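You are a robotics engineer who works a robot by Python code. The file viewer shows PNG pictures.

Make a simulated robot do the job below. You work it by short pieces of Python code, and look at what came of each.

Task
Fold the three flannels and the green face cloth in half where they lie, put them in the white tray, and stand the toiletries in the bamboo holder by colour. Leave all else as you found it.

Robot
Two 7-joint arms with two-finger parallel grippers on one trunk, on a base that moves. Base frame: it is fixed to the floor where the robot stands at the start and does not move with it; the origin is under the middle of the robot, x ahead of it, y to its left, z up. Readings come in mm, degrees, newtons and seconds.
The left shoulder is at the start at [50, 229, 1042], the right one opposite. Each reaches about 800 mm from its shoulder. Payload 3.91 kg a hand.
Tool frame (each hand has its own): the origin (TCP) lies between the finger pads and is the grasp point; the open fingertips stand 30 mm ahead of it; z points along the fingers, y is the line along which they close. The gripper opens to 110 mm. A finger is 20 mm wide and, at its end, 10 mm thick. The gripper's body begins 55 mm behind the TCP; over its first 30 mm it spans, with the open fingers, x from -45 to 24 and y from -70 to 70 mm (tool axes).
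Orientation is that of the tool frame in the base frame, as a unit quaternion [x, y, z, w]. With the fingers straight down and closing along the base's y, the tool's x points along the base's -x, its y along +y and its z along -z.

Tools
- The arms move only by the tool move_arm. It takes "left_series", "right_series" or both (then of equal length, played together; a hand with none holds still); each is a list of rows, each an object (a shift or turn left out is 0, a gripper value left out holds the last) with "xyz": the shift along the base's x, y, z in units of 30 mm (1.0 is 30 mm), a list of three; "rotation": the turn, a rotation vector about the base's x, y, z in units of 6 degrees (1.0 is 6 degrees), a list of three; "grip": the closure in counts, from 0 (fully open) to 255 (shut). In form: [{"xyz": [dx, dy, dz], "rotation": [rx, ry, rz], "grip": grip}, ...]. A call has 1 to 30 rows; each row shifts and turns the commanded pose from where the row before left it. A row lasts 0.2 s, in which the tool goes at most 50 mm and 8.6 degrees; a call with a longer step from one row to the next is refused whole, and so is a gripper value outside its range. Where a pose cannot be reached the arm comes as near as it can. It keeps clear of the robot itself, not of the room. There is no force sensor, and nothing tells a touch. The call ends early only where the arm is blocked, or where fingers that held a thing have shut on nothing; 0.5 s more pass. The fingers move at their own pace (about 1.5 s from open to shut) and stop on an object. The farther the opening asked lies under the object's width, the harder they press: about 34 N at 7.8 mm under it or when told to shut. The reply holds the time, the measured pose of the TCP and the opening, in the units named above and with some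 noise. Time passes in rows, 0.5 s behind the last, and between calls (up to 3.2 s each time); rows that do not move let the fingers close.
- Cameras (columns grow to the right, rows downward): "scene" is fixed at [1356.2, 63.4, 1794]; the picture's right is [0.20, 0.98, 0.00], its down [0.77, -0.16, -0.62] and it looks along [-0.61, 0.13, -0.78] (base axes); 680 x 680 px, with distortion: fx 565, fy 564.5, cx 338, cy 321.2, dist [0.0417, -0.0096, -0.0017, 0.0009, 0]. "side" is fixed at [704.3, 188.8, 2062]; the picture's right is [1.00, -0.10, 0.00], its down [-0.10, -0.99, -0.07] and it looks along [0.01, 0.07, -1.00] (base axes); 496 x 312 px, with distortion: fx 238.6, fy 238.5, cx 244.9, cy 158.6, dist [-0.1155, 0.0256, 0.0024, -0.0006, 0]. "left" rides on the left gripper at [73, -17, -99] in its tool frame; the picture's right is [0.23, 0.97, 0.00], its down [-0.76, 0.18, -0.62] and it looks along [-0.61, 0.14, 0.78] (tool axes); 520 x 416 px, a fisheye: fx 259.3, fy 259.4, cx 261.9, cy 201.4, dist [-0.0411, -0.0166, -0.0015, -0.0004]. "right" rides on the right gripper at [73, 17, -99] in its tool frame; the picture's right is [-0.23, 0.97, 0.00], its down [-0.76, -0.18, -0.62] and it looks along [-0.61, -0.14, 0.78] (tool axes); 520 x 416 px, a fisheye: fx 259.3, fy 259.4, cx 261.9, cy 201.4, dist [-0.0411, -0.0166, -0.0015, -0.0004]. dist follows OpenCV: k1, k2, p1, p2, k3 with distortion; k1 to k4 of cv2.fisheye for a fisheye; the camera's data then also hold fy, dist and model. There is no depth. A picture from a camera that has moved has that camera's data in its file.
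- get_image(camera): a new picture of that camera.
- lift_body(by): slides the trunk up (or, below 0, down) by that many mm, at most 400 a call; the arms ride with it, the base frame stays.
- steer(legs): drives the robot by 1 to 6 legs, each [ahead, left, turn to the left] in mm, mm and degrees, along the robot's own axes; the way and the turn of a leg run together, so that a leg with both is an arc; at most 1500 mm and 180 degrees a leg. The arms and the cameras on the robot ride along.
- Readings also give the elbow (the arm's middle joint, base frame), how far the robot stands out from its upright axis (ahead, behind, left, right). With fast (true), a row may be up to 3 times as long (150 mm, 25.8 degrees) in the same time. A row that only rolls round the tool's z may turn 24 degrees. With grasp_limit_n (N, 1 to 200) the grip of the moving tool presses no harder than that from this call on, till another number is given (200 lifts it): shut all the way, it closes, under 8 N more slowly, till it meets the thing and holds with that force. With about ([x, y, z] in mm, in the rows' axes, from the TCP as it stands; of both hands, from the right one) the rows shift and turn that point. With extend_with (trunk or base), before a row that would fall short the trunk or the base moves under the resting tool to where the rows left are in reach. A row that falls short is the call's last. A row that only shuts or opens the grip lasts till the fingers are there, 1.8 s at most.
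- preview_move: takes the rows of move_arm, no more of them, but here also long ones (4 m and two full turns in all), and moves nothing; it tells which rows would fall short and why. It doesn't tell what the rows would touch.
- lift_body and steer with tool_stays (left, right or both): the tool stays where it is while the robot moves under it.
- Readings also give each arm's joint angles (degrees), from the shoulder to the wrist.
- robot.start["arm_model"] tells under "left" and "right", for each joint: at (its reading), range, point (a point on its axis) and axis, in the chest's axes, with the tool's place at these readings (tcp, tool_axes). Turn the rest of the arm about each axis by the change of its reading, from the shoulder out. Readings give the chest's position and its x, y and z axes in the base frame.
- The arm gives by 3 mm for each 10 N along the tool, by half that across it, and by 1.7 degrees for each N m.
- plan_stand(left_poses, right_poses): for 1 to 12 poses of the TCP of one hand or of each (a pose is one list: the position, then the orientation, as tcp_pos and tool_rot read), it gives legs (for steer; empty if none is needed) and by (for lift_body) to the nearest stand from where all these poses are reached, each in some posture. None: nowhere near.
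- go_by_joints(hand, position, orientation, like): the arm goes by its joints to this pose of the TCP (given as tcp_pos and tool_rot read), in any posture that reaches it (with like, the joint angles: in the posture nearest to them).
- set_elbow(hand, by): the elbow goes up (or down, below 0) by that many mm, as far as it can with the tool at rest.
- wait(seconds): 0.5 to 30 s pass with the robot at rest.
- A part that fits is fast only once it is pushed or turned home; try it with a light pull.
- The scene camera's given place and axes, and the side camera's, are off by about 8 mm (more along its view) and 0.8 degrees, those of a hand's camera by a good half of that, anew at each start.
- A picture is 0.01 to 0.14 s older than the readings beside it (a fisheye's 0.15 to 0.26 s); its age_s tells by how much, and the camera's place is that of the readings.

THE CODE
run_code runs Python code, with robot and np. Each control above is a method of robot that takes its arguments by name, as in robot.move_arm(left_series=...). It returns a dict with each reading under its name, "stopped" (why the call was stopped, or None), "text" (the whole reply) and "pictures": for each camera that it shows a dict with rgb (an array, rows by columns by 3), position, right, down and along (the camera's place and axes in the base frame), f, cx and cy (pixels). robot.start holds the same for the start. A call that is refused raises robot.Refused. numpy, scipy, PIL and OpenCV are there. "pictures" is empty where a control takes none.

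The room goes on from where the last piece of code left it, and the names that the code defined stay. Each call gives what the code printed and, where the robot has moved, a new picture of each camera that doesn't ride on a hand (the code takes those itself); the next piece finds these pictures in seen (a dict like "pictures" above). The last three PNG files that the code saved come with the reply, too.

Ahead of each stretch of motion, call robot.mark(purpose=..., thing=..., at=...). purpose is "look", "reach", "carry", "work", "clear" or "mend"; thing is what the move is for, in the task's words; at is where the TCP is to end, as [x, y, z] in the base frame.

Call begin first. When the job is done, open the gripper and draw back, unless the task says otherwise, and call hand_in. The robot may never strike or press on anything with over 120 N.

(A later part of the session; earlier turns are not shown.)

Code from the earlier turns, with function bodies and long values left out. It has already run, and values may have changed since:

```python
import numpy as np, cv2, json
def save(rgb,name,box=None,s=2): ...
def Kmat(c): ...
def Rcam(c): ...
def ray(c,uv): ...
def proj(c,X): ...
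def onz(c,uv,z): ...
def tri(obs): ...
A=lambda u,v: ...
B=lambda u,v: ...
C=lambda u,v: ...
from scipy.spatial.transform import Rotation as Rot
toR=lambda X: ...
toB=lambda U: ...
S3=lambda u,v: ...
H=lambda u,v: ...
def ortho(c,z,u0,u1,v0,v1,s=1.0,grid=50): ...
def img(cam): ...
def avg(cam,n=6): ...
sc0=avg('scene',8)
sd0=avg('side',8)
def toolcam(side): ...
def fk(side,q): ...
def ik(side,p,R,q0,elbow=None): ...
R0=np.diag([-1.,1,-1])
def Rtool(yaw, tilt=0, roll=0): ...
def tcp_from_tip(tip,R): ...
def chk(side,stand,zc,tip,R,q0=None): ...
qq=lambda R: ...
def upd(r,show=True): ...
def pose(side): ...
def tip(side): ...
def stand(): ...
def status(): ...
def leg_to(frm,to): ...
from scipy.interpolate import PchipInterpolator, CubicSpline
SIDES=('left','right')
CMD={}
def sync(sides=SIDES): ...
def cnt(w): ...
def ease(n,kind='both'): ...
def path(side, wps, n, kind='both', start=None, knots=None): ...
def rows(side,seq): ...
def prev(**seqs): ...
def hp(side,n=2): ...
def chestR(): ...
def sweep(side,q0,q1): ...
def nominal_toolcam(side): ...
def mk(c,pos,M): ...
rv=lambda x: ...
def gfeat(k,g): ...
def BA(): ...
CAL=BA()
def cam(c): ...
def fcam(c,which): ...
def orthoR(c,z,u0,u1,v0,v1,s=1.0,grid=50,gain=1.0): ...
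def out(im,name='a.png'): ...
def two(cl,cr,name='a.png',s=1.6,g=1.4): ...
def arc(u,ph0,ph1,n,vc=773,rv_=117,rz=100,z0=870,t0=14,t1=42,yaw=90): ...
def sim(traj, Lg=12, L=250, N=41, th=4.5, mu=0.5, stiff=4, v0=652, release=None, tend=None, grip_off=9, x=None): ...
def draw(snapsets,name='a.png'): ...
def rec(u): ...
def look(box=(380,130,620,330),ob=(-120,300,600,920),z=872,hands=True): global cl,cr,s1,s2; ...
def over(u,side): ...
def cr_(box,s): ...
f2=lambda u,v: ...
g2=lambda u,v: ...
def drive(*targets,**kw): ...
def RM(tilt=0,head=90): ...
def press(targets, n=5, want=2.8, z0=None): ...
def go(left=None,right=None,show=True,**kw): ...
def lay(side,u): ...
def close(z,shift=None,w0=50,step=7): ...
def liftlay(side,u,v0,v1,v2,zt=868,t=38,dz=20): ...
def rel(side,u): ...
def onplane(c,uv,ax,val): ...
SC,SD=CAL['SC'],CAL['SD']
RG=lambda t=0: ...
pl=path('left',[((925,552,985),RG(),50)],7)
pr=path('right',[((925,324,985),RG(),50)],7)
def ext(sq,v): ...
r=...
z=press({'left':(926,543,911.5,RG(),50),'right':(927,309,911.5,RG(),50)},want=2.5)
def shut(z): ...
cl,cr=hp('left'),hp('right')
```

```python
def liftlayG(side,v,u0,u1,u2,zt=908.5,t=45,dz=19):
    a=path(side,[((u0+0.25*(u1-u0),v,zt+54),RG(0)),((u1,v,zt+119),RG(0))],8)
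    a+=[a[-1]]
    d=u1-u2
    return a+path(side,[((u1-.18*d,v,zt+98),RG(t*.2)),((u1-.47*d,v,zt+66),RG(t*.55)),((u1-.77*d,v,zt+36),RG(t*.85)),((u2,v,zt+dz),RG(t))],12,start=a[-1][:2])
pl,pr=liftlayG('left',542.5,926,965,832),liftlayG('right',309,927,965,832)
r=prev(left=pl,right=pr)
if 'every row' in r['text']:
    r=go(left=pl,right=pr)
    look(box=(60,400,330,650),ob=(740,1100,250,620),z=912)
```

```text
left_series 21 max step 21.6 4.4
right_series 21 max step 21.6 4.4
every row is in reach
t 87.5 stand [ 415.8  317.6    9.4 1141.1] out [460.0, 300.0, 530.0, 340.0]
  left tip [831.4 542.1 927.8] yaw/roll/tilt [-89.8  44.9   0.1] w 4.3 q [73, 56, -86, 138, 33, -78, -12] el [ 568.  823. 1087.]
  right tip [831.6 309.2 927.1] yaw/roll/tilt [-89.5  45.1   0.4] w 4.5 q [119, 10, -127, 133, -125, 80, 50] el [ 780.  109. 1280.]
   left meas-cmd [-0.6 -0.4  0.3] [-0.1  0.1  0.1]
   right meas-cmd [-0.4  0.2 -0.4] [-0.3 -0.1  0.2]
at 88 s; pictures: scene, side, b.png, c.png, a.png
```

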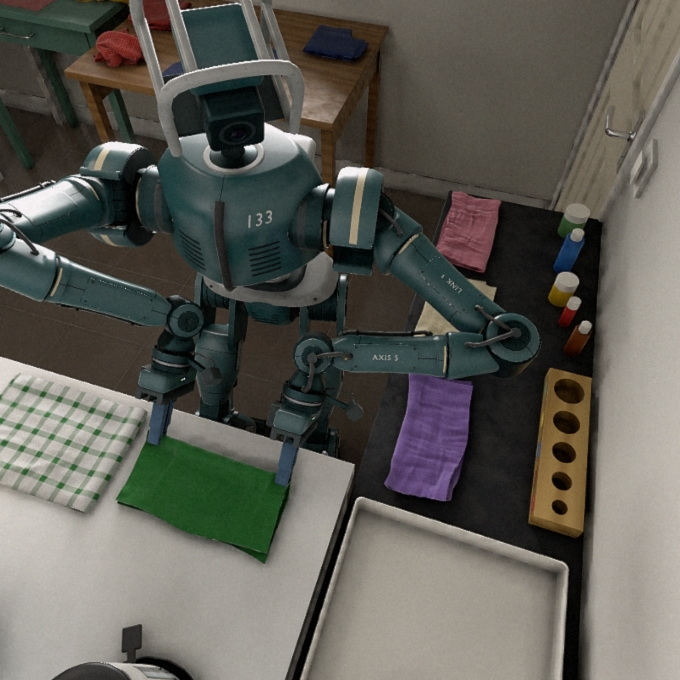

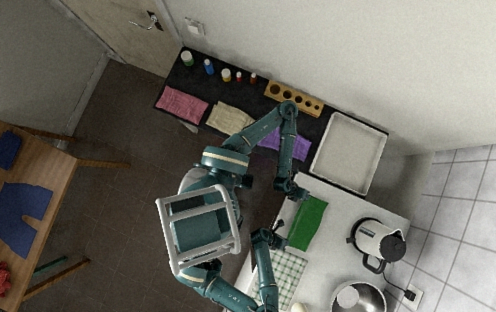

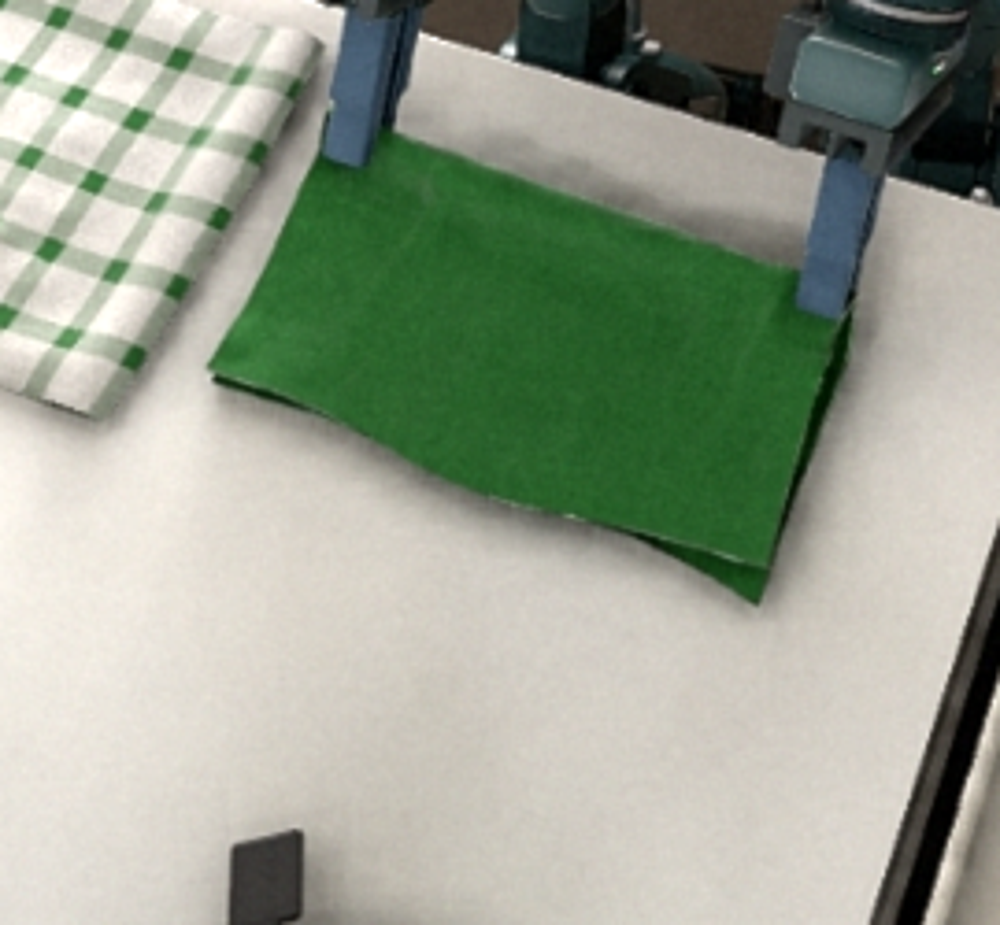

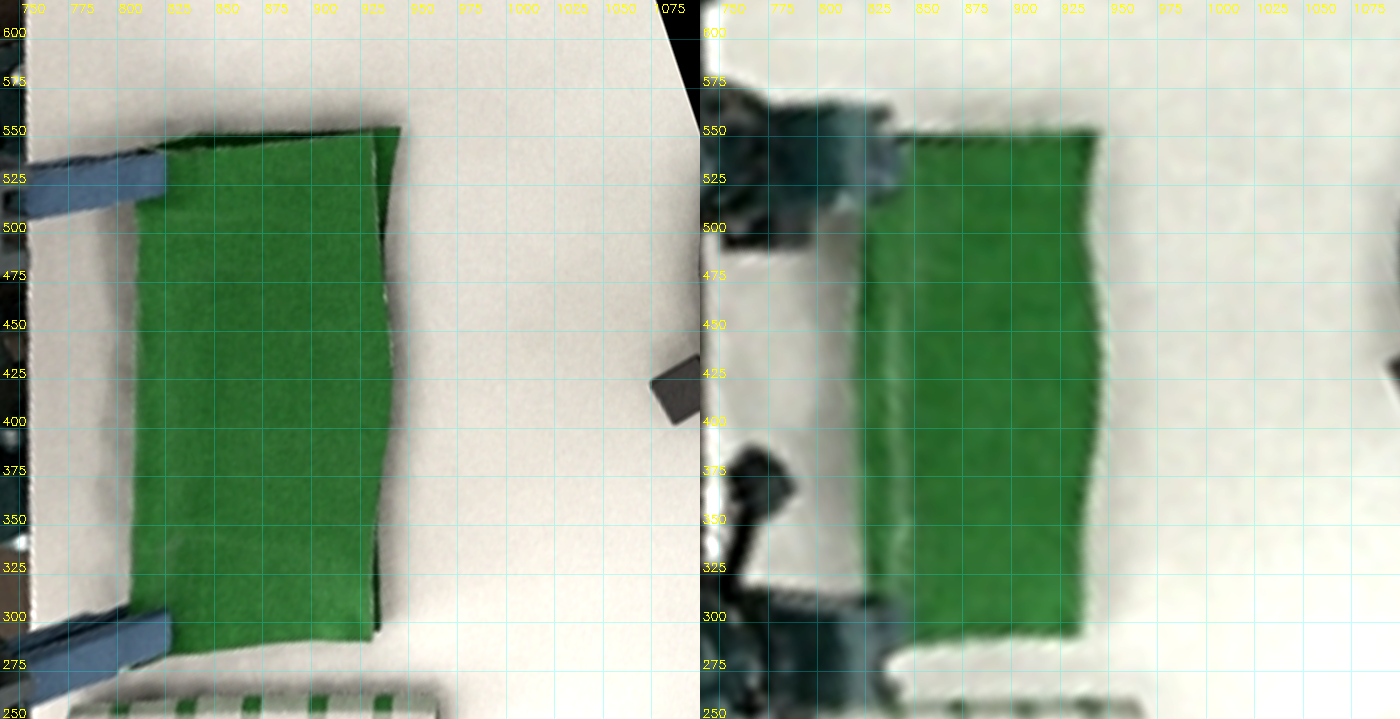

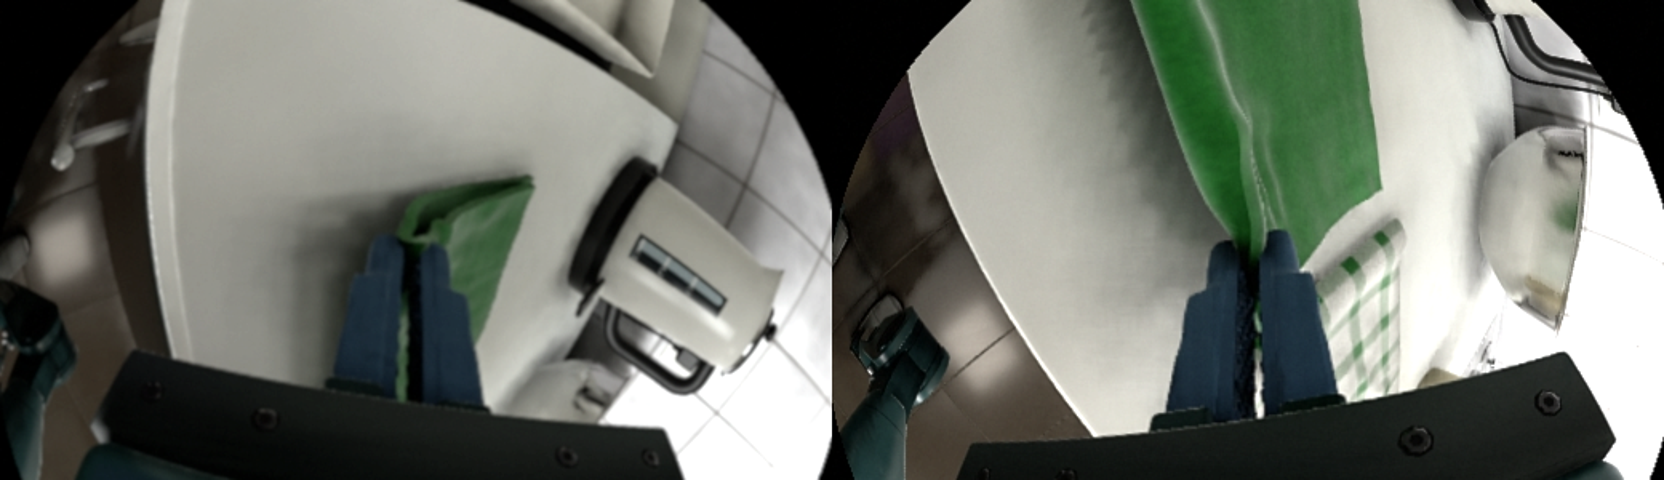

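```python
def relG(side,v,v2):
    a=[((828,v,928),RG(45)),((827,v,929.5),RG(45),28),((825,v,931),RG(44),28)]
    a+=path(side,[((804,v,945),RG(38),28),((795,v,968),RG(27),28)],5,'in',start=a[-1][:2])
    return a+path(side,[((805,v2,985),Rtool(0,25),50)],13,'out',start=a[-1][:2])
pl,pr=relG('left',542.5,525),relG('right',309,328)
r=prev(left=pl,right=pr)
if 'every row' in r['text']:
    robot.mark(purpose='clear',thing='green face cloth',at=toB(tcp_from_tip(pr[-1][0],pr[-1][1])).tolist())
    r=go(left=pl,right=pr)
    look(box=(60,400,330,650),ob=(740,1100,250,620),z=912)
```

```text
left_series 21 max step 13.9 7.4
right_series 21 max step 13.9 7.4
every row is in reach
t 92.2 stand [ 415.6  317.7    9.4 1140.9] out [430.0, 300.0, 510.0, 370.0]
  left tip [805.1 524.7 985.2] yaw/roll/tilt [-0.1  0.  25. ] w 50.4 q [80, 47, -69, 131, 69, -97, 70] el [ 614.  798. 1108.]
  right tip [804.4 328.3 984.9] yaw/roll/tilt [ 0.2  0.2 25.1] w 50.5 q [128, 18, -115, 126, -91, 70, -66] el [ 754.   61. 1318.]
   left meas-cmd [ 0.1 -0.3  0.2] [ 0.   0.  -0.1]
   right meas-cmd [-0.6  0.3 -0.1] [ 0.2 -0.1  0.2]
at 92 s; pictures: scene, side, b.png, c.png, a.png
```

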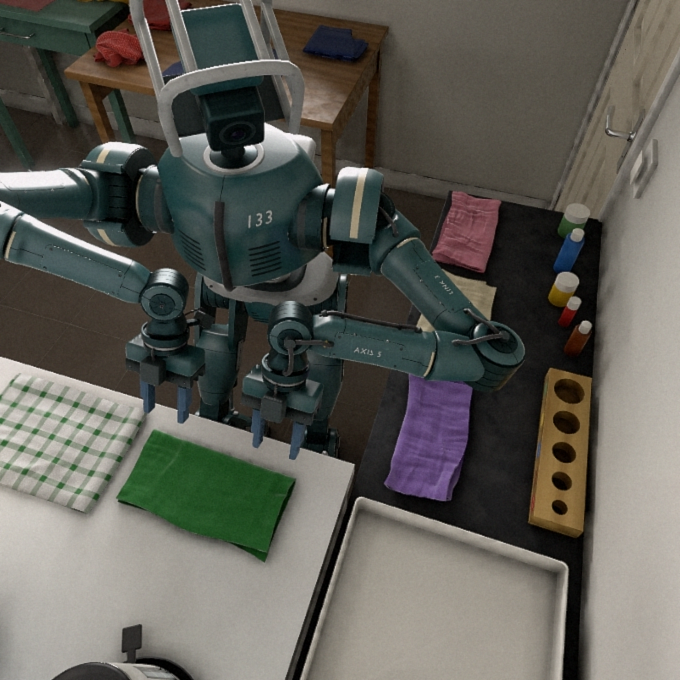

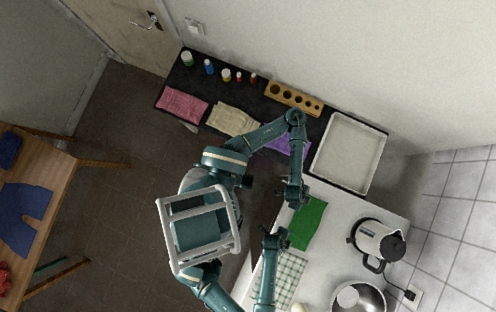

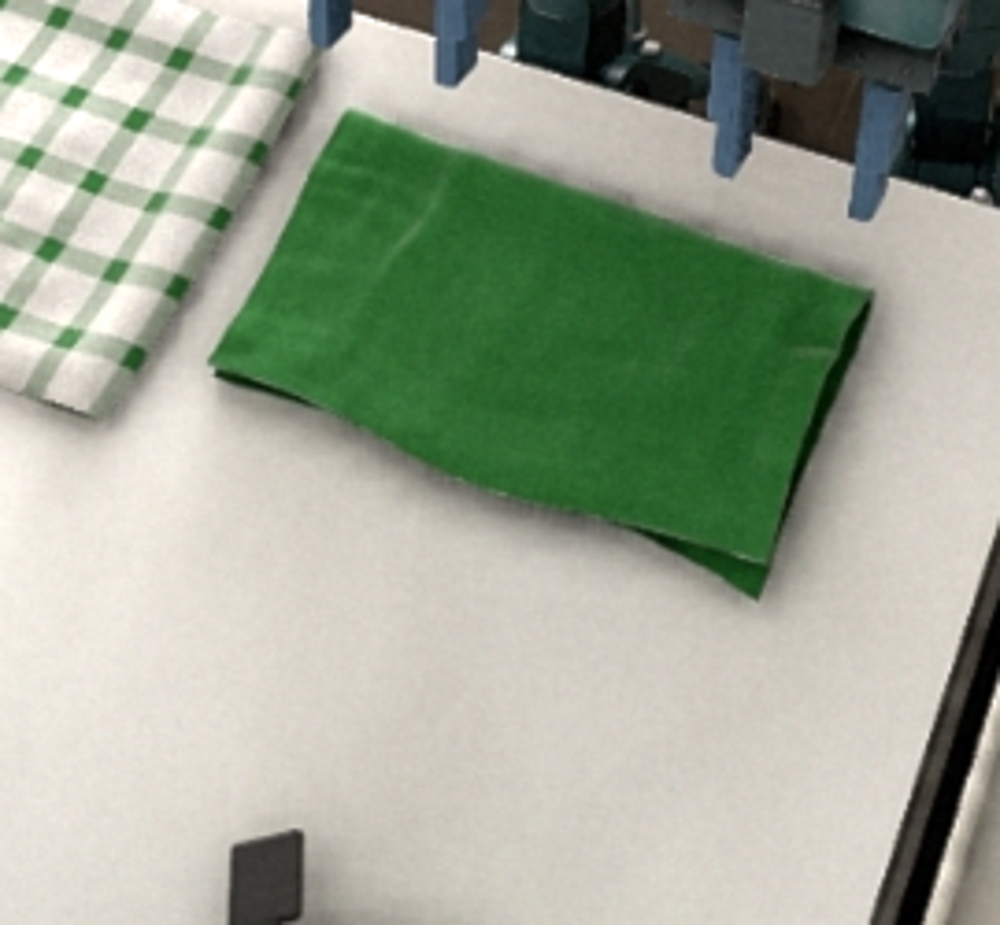

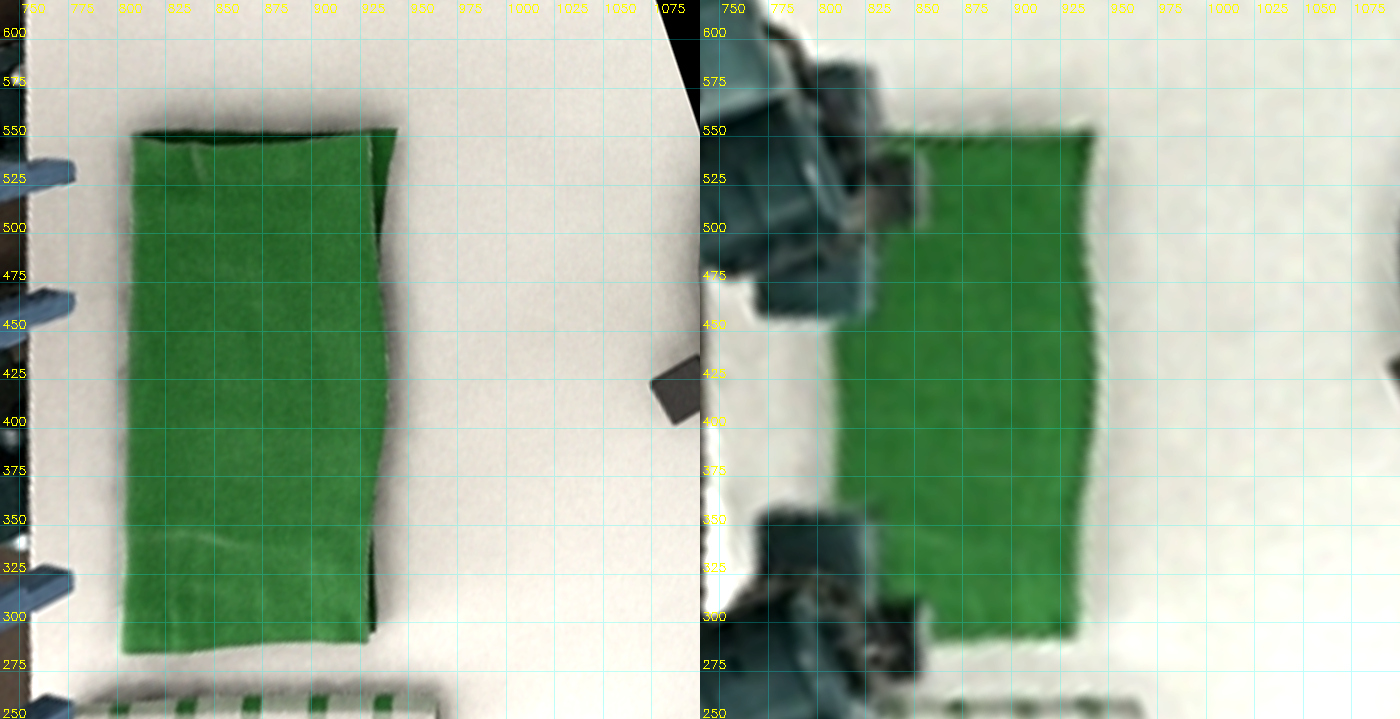

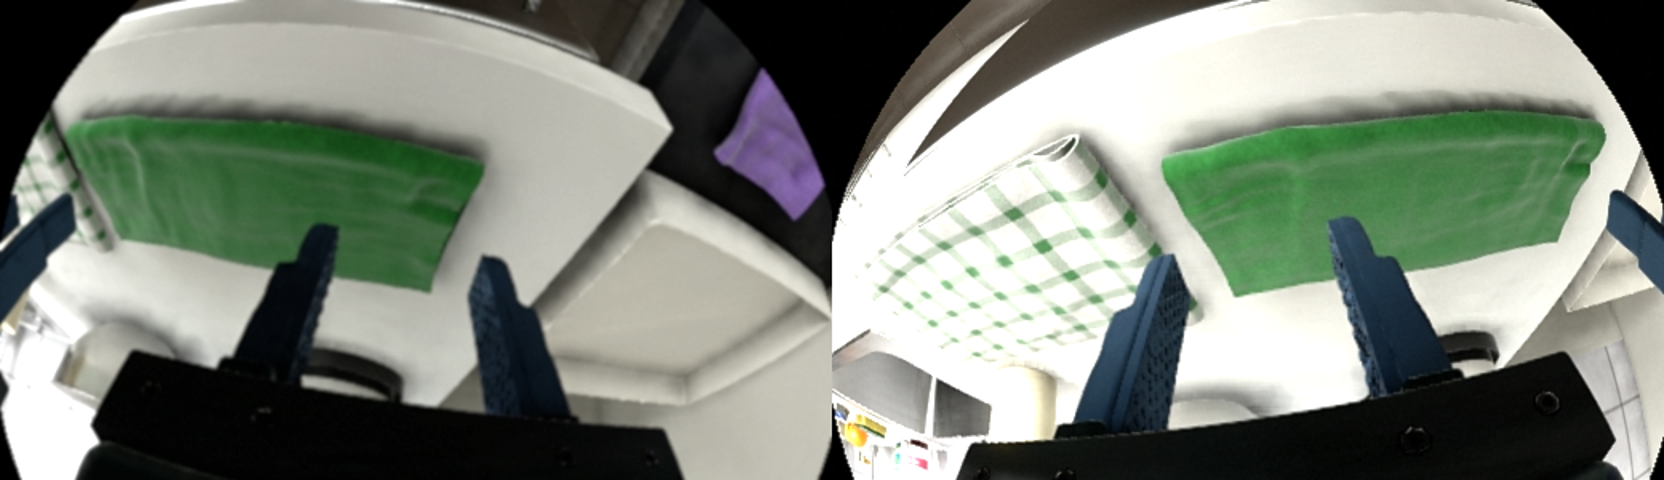

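```python
CL,CR=cam(cl),cam(cr)
print(tri([(CL,f2(485,163)),(CR,g2(1604,128))]),tri([(CL,f2(67,130)),(CR,g2(1163,160))]))
out(np.hstack([orthoR(c,914,760,980,260,590,3,20,1.0) for c in(CL,CR)]),'b.png')
for stn in((425,400,47),(425,380,47),(425,330,50)):
  for side,u in(('left',875),('right',1032)):
    q=np.array([85,20,-95,50,80,-70,50.]) if side=='left' else np.array([100,15,-110,50,-90,70,-125.])
    for tp,R in(((u,930,1005),Rtool(70,58)),((u,890,940),Rtool(72,50)),((u,842,873),Rtool(75,38)),((u+(-22 if side=='left' else 22),842,873),Rtool(75,38)),((u,708,873),Rtool(80,28))):
        q,er,m,el=chk(side,stn,1141,tp,R,q);print(stn,side,tp,q.round(0),round(er,1),round(m))
```

```text
(array([815.53257114, 557.7289202 , 911.43836348]), [2.311525779779788, 2.3115257797798847]) (array([813.21184008, 289.95519095, 909.31487878]), [0.9973260699102882, 0.99732606991025])
(425, 400, 47) left (875, 930, 1005) [ 90.   0. -94.  62.  34. -83.  90.] 0.0 23
(425, 400, 47) left (875, 890, 940) [ 85.  -4. -94.  58.  38. -84.  93.] 0.0 19
(425, 400, 47) left (875, 842, 873) [ 80.  -9. -93.  50.  45. -83.  93.] 0.0 14
(425, 400, 47) left (853, 842, 873) [ 82.  -4. -97.  60.  48. -85.  98.] 0.0 19
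(425, 400, 47) left (875, 708, 873) [ 82. -21. -94.  50.  58. -91. 105.] 0.1 2
(425, 400, 47) right (1032, 930, 1005) [  91.   13.  -99.   41.  -92.   28. -169.] 0.1 3
(425, 400, 47) right (1032, 890, 940) [  88.   18. -100.   48.  -90.   31. -172.] 0.6 0
(425, 400, 47) right (1032, 842, 873) [  86.   23. -104.   54.  -90.   37. -172.] 15.8 0
(425, 400, 47) right (1054, 842, 873) [  86.   23. -104.   52.  -90.   36. -172.] 28.4 0
(425, 400, 47) right (1032, 708, 873) [  94.   43. -110.   80.  -90.   45. -172.] 22.0 0
(425, 380, 47) left (875, 930, 1005) [ 89.   1. -92.  59.  32. -81.  87.] 0.0 24
(425, 380, 47) left (875, 890, 940) [ 84.  -3. -93.  56.  36. -82.  90.] 0.0 20
(425, 380, 47) left (875, 842, 873) [ 80.  -9. -92.  48.  44. -82.  91.] 0.0 14
(425, 380, 47) left (853, 842, 873) [ 81.  -3. -95.  58.  47. -83.  95.] 0.0 20
(425, 380, 47) left (875, 708, 873) [ 82. -19. -94.  49.  58. -90. 103.] 0.0 4
(425, 380, 47) right (1032, 930, 1005) [  90.    8.  -98.   34.  -90.   28. -172.] 6.9 0
(425, 380, 47) right (1032, 890, 940) [  88.   14. -100.   43.  -90.   31. -172.] 8.5 0
(425, 380, 47) right (1032, 842, 873) [  86.   19. -103.   49.  -90.   37. -172.] 22.3 0
(425, 380, 47) right (1054, 842, 873) [  86.   19. -104.   48.  -90.   36. -172.] 35.0 0
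(425, 380, 47) right (1032, 708, 873) [  92.   40. -108.   76.  -90.   46. -172.] 23.8 0
(425, 330, 50) left (875, 930, 1005) [ 87.  -4. -87.  44.  29. -71.  78.] 0.0 19
(425, 330, 50) left (875, 890, 940) [ 82.  -8. -88.  41.  33. -74.  80.] 0.0 15
(425, 330, 50) left (875, 842, 873) [ 79. -15. -88.  31.  43. -73.  79.] 0.1 8
(425, 330, 50) left (853, 842, 873) [ 79.  -7. -90.  45.  43. -78.  84.] 0.0 16
(425, 330, 50) left (875, 708, 873) [ 81. -21. -92.  40.  56. -86.  94.] 0.1 2
(425, 330, 50) right (1032, 930, 1005) [  90.    4.  -98.   25.  -90.   27. -172.] 27.0 0
(425, 330, 50) right (1032, 890, 940) [  87.   10. -100.   33.  -90.   30. -172.] 24.2 0
(425, 330, 50) right (1032, 842, 873) [  85.   15. -102.   41.  -90.   37. -172.] 34.8 0
(425, 330, 50) right (1054, 842, 873) [  85.   15. -103.   40.  -90.   36. -172.] 47.3 0
(425, 330, 50) right (1032, 708, 873) [  91.   36. -106.   69.  -90.   47. -172.] 26.1 0
at 92 s; pictures: b.png
```

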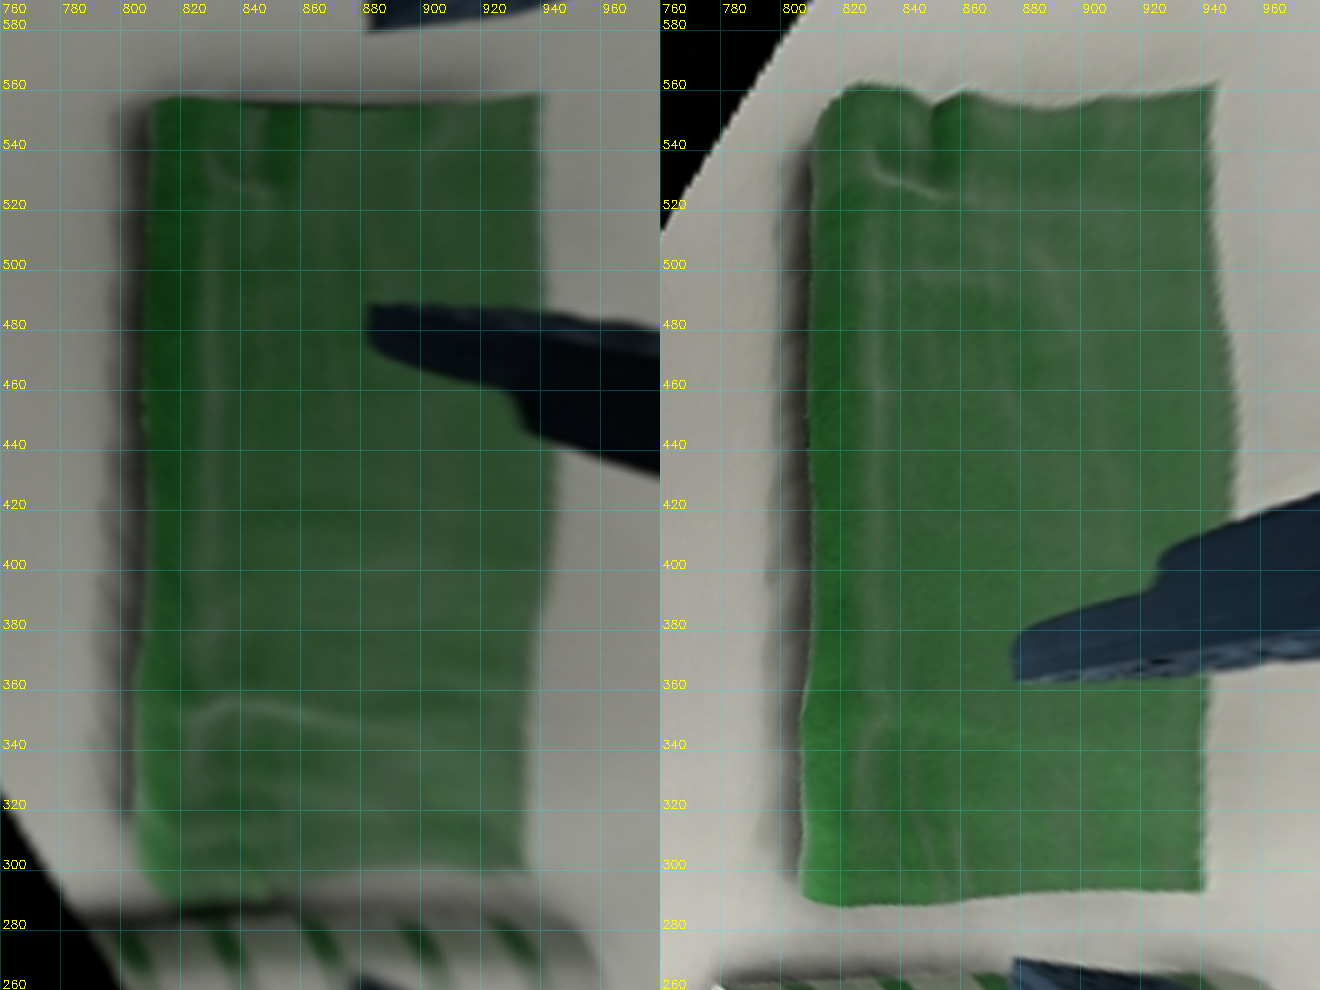

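```python
FL=np.diag([-1.,-1,1])
def RT(side,yaw,tilt): return Rtool(yaw,tilt)@(FL if side=='right' else np.eye(3))
for stn in((425,400,47),(425,380,47),(425,350,50),(425,380,38)):
  for side,u in(('left',875),('right',1032)):
    q=np.array([85,20,-95,50,80,-70,50.]) if side=='left' else np.array([100,15,-110,50,-90,70,25.])
    res=[]
    for tp,R in(((u,930,1005),RT(side,75,58)),((u,890,940),RT(side,77,50)),((u,842,873),RT(side,80,38)),((u+(-22 if side=='left' else 22),842,873),RT(side,80,38)),((u,708,873),RT(side,80,28))):
        q,er,m,el=chk(side,stn,1141,tp,R,q);res.append((round(er),round(m),round(q[3])))
    print(stn,side,res)
t0_,R_=CMD['right']
pr=[(t0_,R_@rv([0,0,a])) for a in(14,36,59,82,105,128,150,168,180)]
pl=[CMD['left']]*len(pr)
r=prev(right=pr)
print((R_@rv([0,0,90]))[:,0])
```

```text
(425, 400, 47) left [(0, 20, 56), (0, 16, 53), (0, 10, 45), (0, 16, 56), (0, 2, 50)]
(425, 400, 47) right [(0, 36, 38), (0, 41, 44), (0, 41, 43), (0, 31, 33), (0, 57, 74)]
(425, 380, 47) left [(0, 20, 53), (0, 16, 50), (0, 11, 42), (0, 17, 53), (0, 4, 49)]
(425, 380, 47) right [(0, 20, 22), (0, 31, 33), (0, 31, 33), (0, 12, 14), (0, 57, 69)]
(425, 350, 50) left [(0, 14, 41), (0, 11, 38), (0, 3, 27), (0, 12, 43), (0, 1, 42)]
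(425, 350, 50) right [(7, 6, 8), (0, 18, 20), (0, 19, 21), (9, 6, 8), (0, 57, 66)]
(425, 380, 38) left [(0, 28, 68), (0, 28, 66), (0, 27, 60), (0, 29, 68), (0, 17, 64)]
(425, 380, 38) right [(30, 6, 8), (20, 6, 8), (19, 6, 8), (32, 6, 8), (0, 45, 55)]
right_series 9 max step 0.0 23.0
every row is in reach
[-0.  1. -0.]
at 92 s; pictures: scene, side
```

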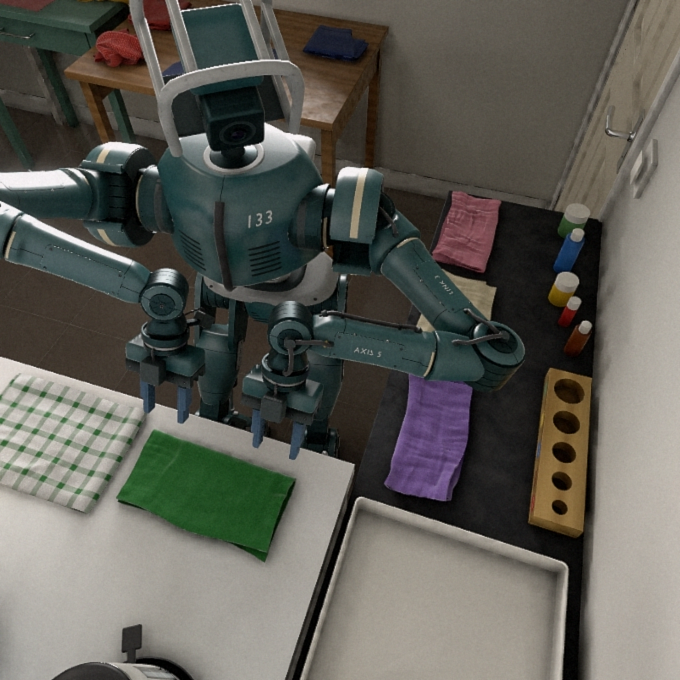

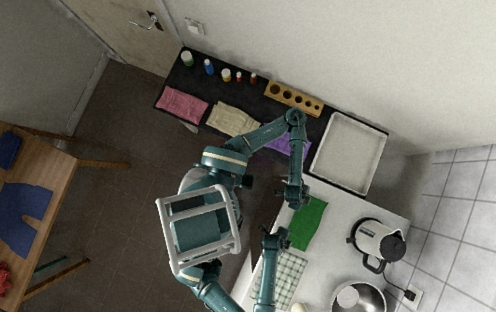

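```python
robot.mark(purpose='reach',thing='green face cloth',at=toB(tcp_from_tip((827,325,914),Rtool(0,25))).tolist())
RL,RR=RT('left',0,25),RT('right',0,25)
pr+=path('right',[((822,325,935),RR,50),((827,325,913.8),RR,50)],5,start=pr[-1][:2])
pl+=path('left',[((825,523.5,935),RL,50),((830,523.5,913.8),RL,50)],5)
r=go(left=pl,right=pr)
cl,cr=hp('left'),hp('right');two(cl,cr,g=1)
```

```text
t 95.5 stand [ 415.2  317.7    9.4 1141.9] out [450.0, 300.0, 500.0, 360.0]
  left tip [829.9 523.5 914.6] yaw/roll/tilt [-0.2  0.1 25.1] w 50.4 q [72, 46, -76, 126, 57, -89, 67] el [ 611.  794. 1074.]
  right tip [826.4 325.2 914.6] yaw/roll/tilt [-179.8   -0.   -25.2] w 50.4 q [118, 16, -122, 124, -104, 66, 118] el [ 781.   77. 1276.]
   left meas-cmd [-0.1 -0.   0.8] [ 0.1 -0.1 -0.2]
   right meas-cmd [-0.6  0.2  0.8] [ 0.  -0.2  0.2]
at 95 s; pictures: scene, side, a.png
```

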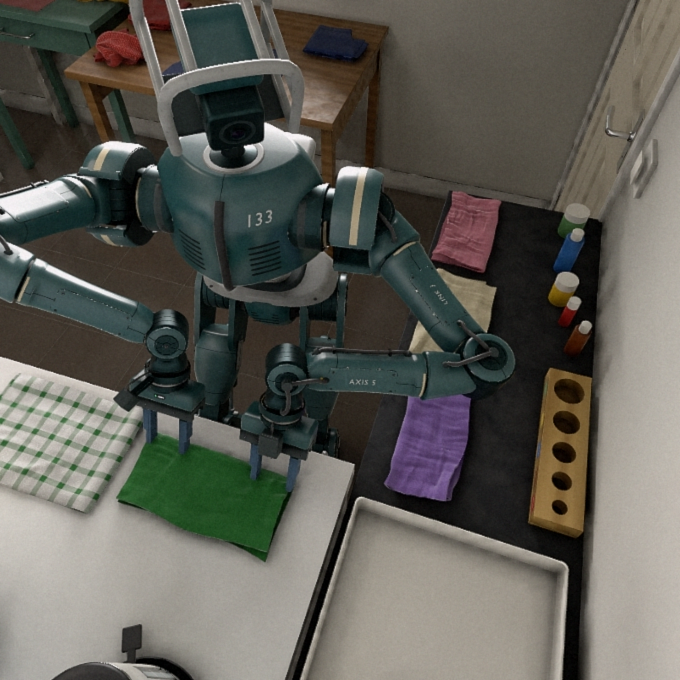

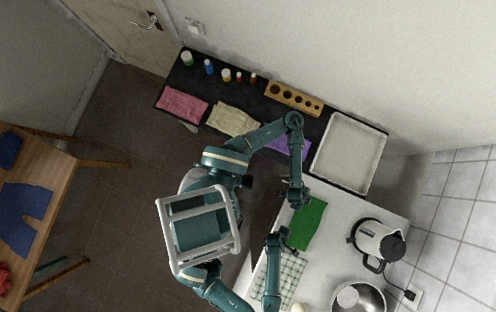

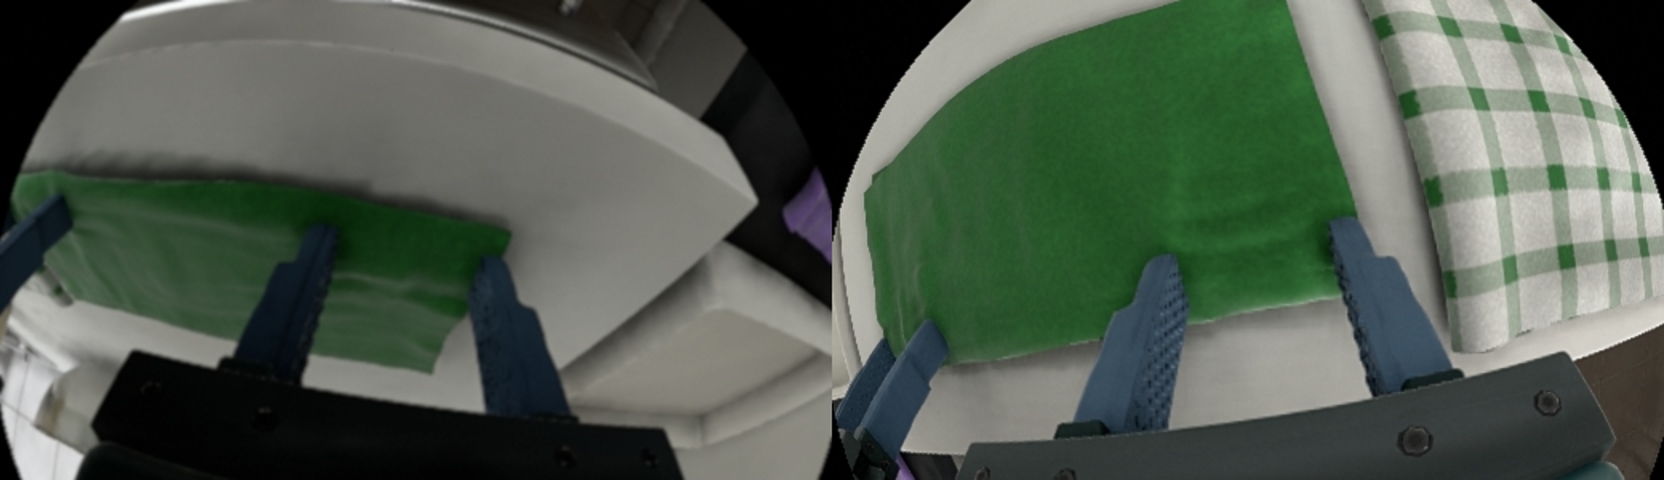

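```python
def pinch(z,dirs):
    sq={}
    for s in z:
        t,R=CMD[s];d=np.array(dirs[s],float)
        sq[s]=[(np.r_[t[:2],z[s]]+d*k,R,w) for k,w in((0.5,None),(5,None),(12,0),(18,0),(21,0),(21,0))]
    r=go(**sq)
    if r['stopped']: r=go(**{s:[q[-1]]*2 for s,q in sq.items()})
pinch({'left':912,'right':912},{'left':(0,-1,0),'right':(0,1,0)})
cl,cr=hp('left'),hp('right');two(cl,cr,g=1)
s1=avg('scene',2);save(s1['rgb'],'b.png',(60,370,330,600),4)
```

```text
t 97.2 stand [ 415.   317.6    9.4 1141.8] out [450.0, 300.0, 480.0, 340.0]
  left tip [829.5 502.4 913.3] yaw/roll/tilt [-0.2  0.3 25.2] w 7.9 q [72, 42, -76, 126, 56, -91, 70] el [ 627.  778. 1069.]
  right tip [826.7 346.8 914. ] yaw/roll/tilt [-179.9    0.3  -25.4] w 7.9 q [117, 12, -121, 120, -103, 67, 119] el [ 784.   98. 1272.]
   left meas-cmd [-0.5 -0.1  1.3] [ 0.3 -0.2 -0.2]
   right meas-cmd [-0.3  0.8  2. ] [-0.3 -0.4  0.1]
at 97 s; pictures: scene, side, a.png, b.png
```

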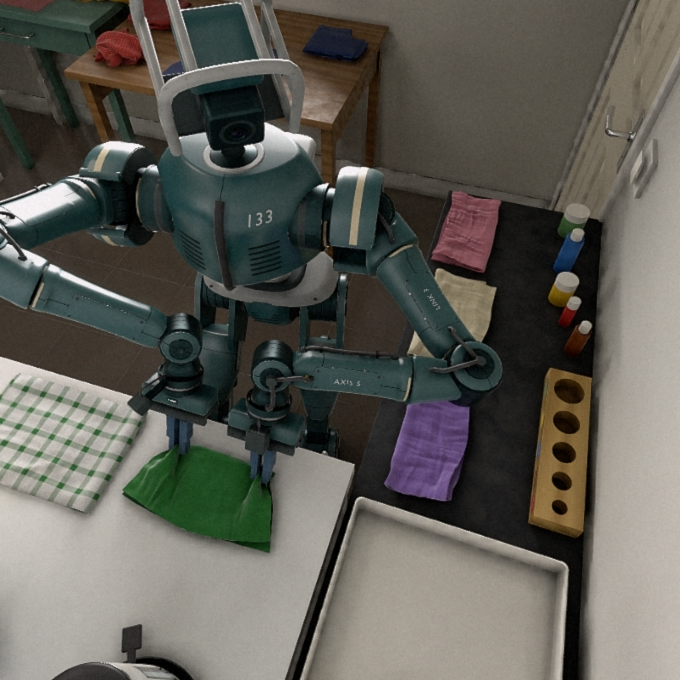

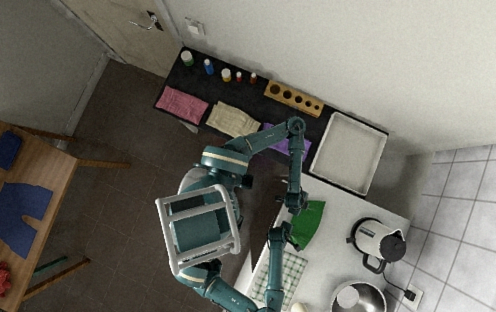

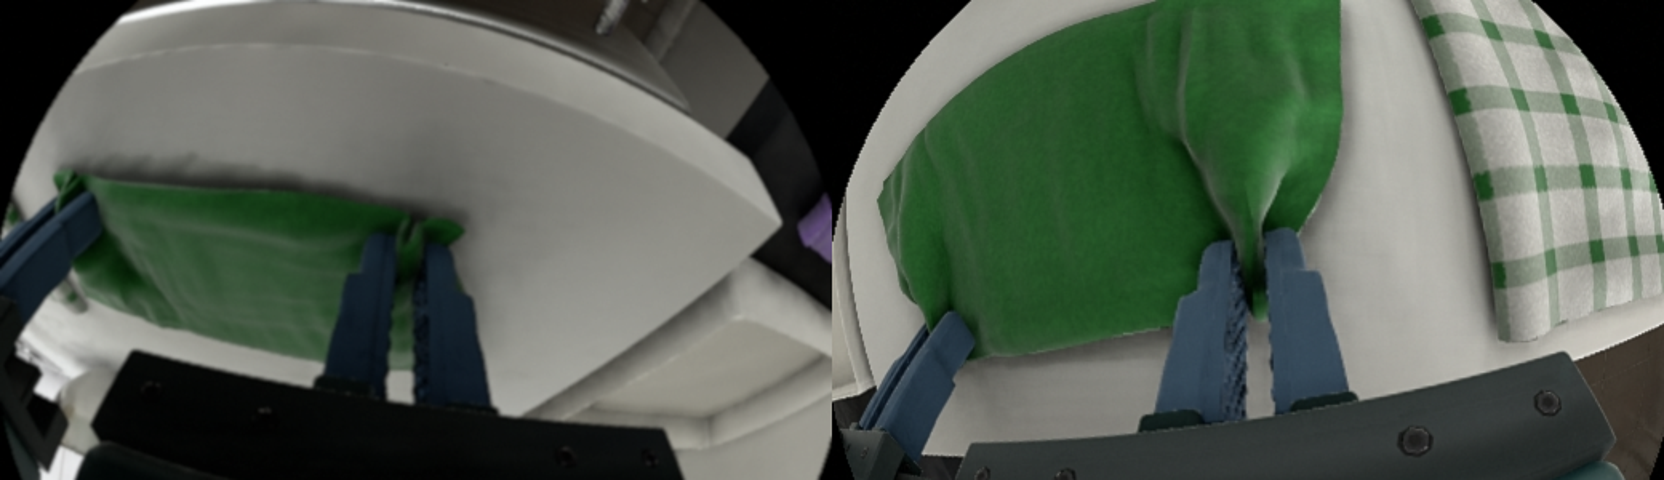

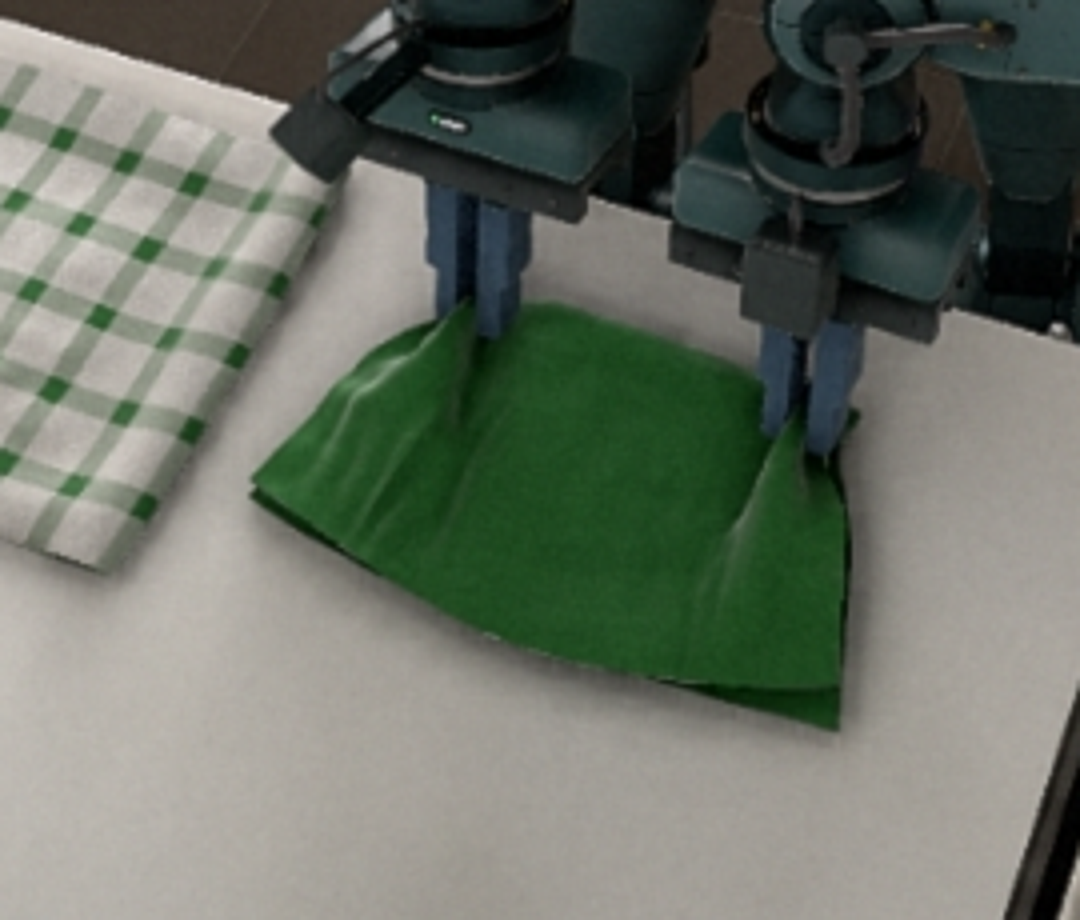

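```python
def pair(c,yaw,tilt,half,dy=0):
    n=np.array([-np.sin(np.radians(yaw)),np.cos(np.radians(yaw)),0]);c=np.array(c,float)
    return {'left':(c+n*half,RT('left',yaw+dy,tilt)),'right':(c-n*half,RT('right',yaw+dy,tilt))}
def pairpath(wps,n,kind='both',start=None):
    # wps: (centre,yaw,tilt,half,dyaw); first is the present state. keeps the hands' spacing
    A_=np.array([list(w[0])+list(w[1:]) for w in wps],float)
    d=np.maximum(np.linalg.norm(np.diff(A_[:,:3],axis=0),axis=1)+1.3*np.abs(np.diff(A_[:,3])),np.maximum(5*np.abs(np.diff(A_[:,4])),5*np.abs(np.diff(A_[:,3]+A_[:,6]))))+1e-3
    k=np.r_[0,np.cumsum(d)]/d.sum();Y=PchipInterpolator(k,A_)(np.clip(ease(n,kind),0,1))
    L=[pair(y[:3],*y[3:]) for y in Y]
    return {s:[l[s] for l in L] for s in SIDES}
def pairstate():
    a,b=CMD['left'][0],CMD['right'][0];d=a-b;yaw=np.degrees(np.arctan2(-d[0],d[1]))
    e=Rot.from_matrix(CMD['left'][1]@R0.T).as_euler('ZXY',degrees=True)
    return ((a+b)/2,yaw,-e[2],np.linalg.norm(d[:2])/2,e[0]-yaw)
ps=pairstate();print(ps)
sq=pairpath([ps,((845,424,990),0,22,78,0),((870,400,1060),8,18,78,0),((880,385,1075),25,18,78,0)],12)
r=prev(**sq)
if 'every row' in r['text']:
    robot.mark(purpose='carry',thing='green face cloth',at=toB((1030,825,897)).tolist())
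    r=go(**sq)
    cl,cr=hp('left'),hp('right');two(cl,cr,g=1)
    s1=avg('scene',2);save(s1['rgb'],'b.png',(20,330,330,600),3.5)
```

```text
(array([828.5 , 424.25, 912.  ]), np.float64(-1.0981871507400291), np.float64(25.0), np.float64(78.26437567629348), np.float64(1.0981871507400291))
left_series 12 max step 25.8 5.2
right_series 12 max step 27.6 5.2
every row is in reach
t 100.2 stand [ 415.6  317.7    9.4 1140.8] out [540.0, 300.0, 390.0, 430.0]
  left tip [ 847.2  455.4 1075.1] yaw/roll/tilt [24.9 -0.  18. ] w 7.8 q [109, 24, -85, 104, 92, -100, 95] el [ 681.  705. 1236.]
  right tip [ 912.3  314.2 1074.8] yaw/roll/tilt [-154.9    0.4  -18.3] w 7.6 q [124, 30, -106, 101, -76, 76, 52] el [ 755.    1. 1292.]
   left meas-cmd [ 0.2 -0.3  0.1] [-0.   0.  -0.1]
   right meas-cmd [-0.6 -0.1 -0.2] [-0.2 -0.5  0.1]
at 101 s; pictures: scene, side, a.png, b.png
```

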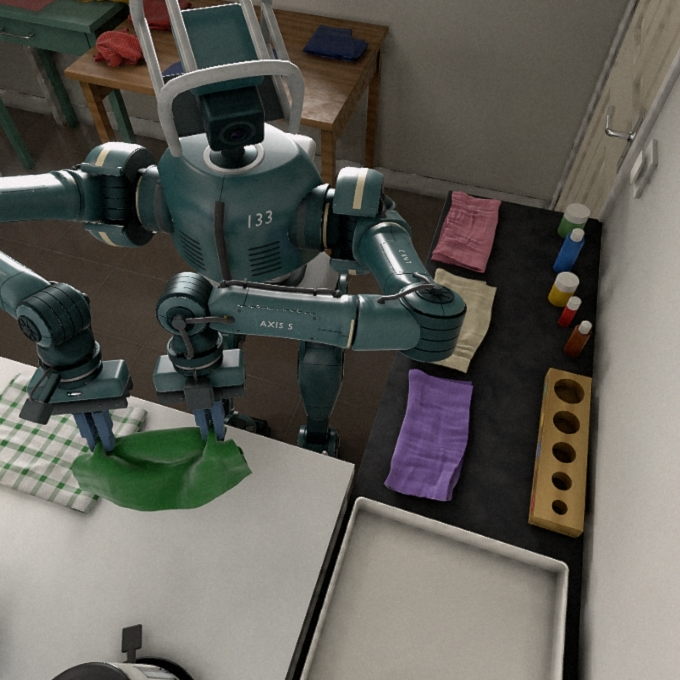

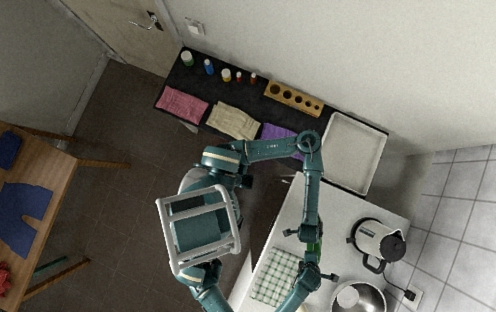

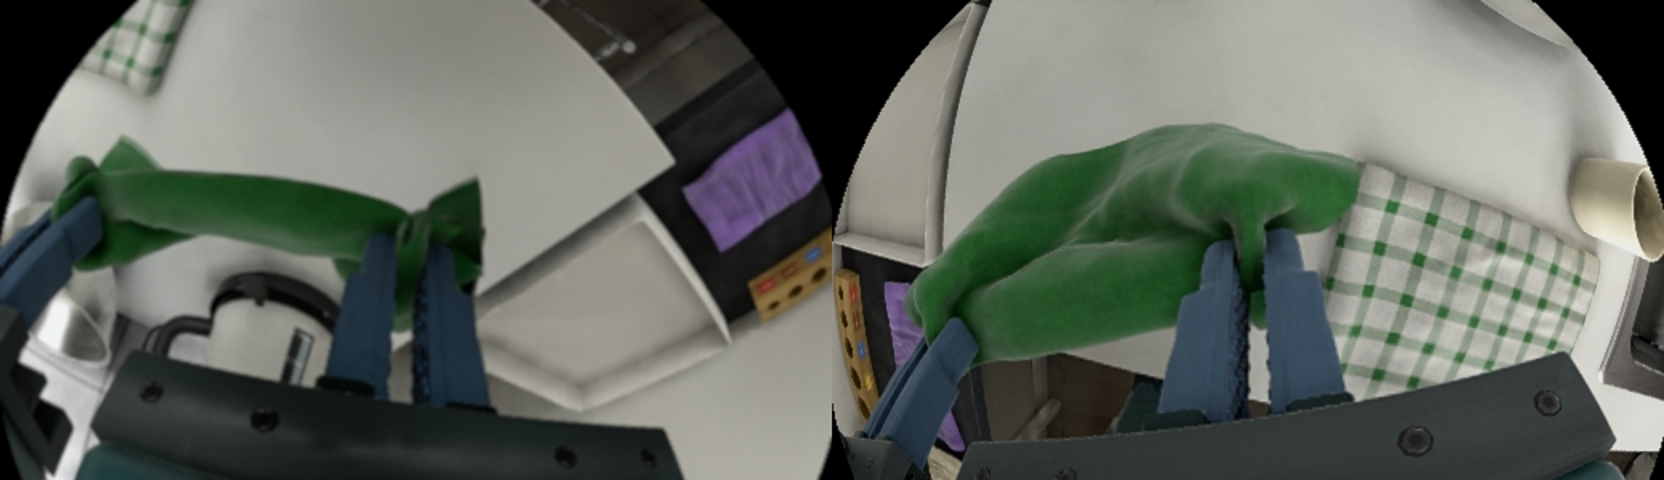

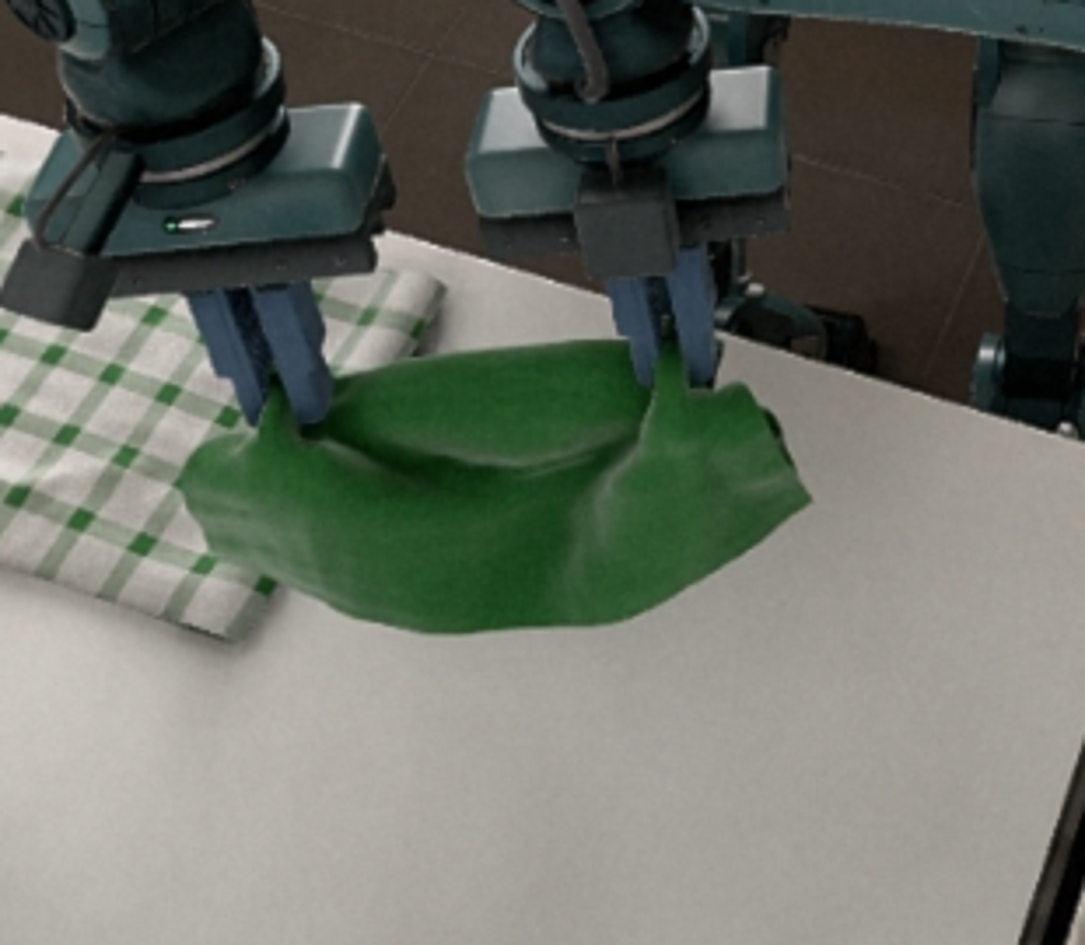

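```python
drive((423,400,48))
ps=pairstate();print(ps)
cl,cr=hp('left'),hp('right');two(cl,cr,g=1)
out(np.hstack([orthoR(cam(c),906,740,1160,600,1040,1.7,20,1.0) for c in(cl,cr)]),'b.png')
sq=pairpath([ps,((900,800,1060),85,35,78,-5),((955,915,1010),90,48,78,-14),((955,905,985),90,46,78,-13),((955,870,925),90,40,78,-12),((955,840,873),90,34,78,-10)],26)
r=prev(**sq)
```

```text
t 104.0 stand [ 421.8  401.5   48.  1140.9] out [540.0, 300.0, 390.0, 430.0]
  left tip [ 673.5  777.6 1074.9] yaw/roll/tilt [63.5 -0.  18. ] w 7.6 q [109, 24, -85, 104, 92, -100, 95] el [ 389.  869. 1236.]
  right tip [ 812.4  708.  1075. ] yaw/roll/tilt [-116.2    0.1  -17.9] w 7.6 q [124, 30, -106, 101, -75, 76, 52] el [ 885.  364. 1291.]
(array([ 742.93743096,  742.82819692, 1074.95971008]), np.float64(63.39958444783022), np.float64(18.01368016087283), np.float64(77.71009758423088), np.float64(0.12894728540067746))
left_series 26 max step 23.7 3.2
right_series 26 max step 25.8 3.2
every row is in reach
at 106 s; pictures: scene, side, a.png, b.png
```

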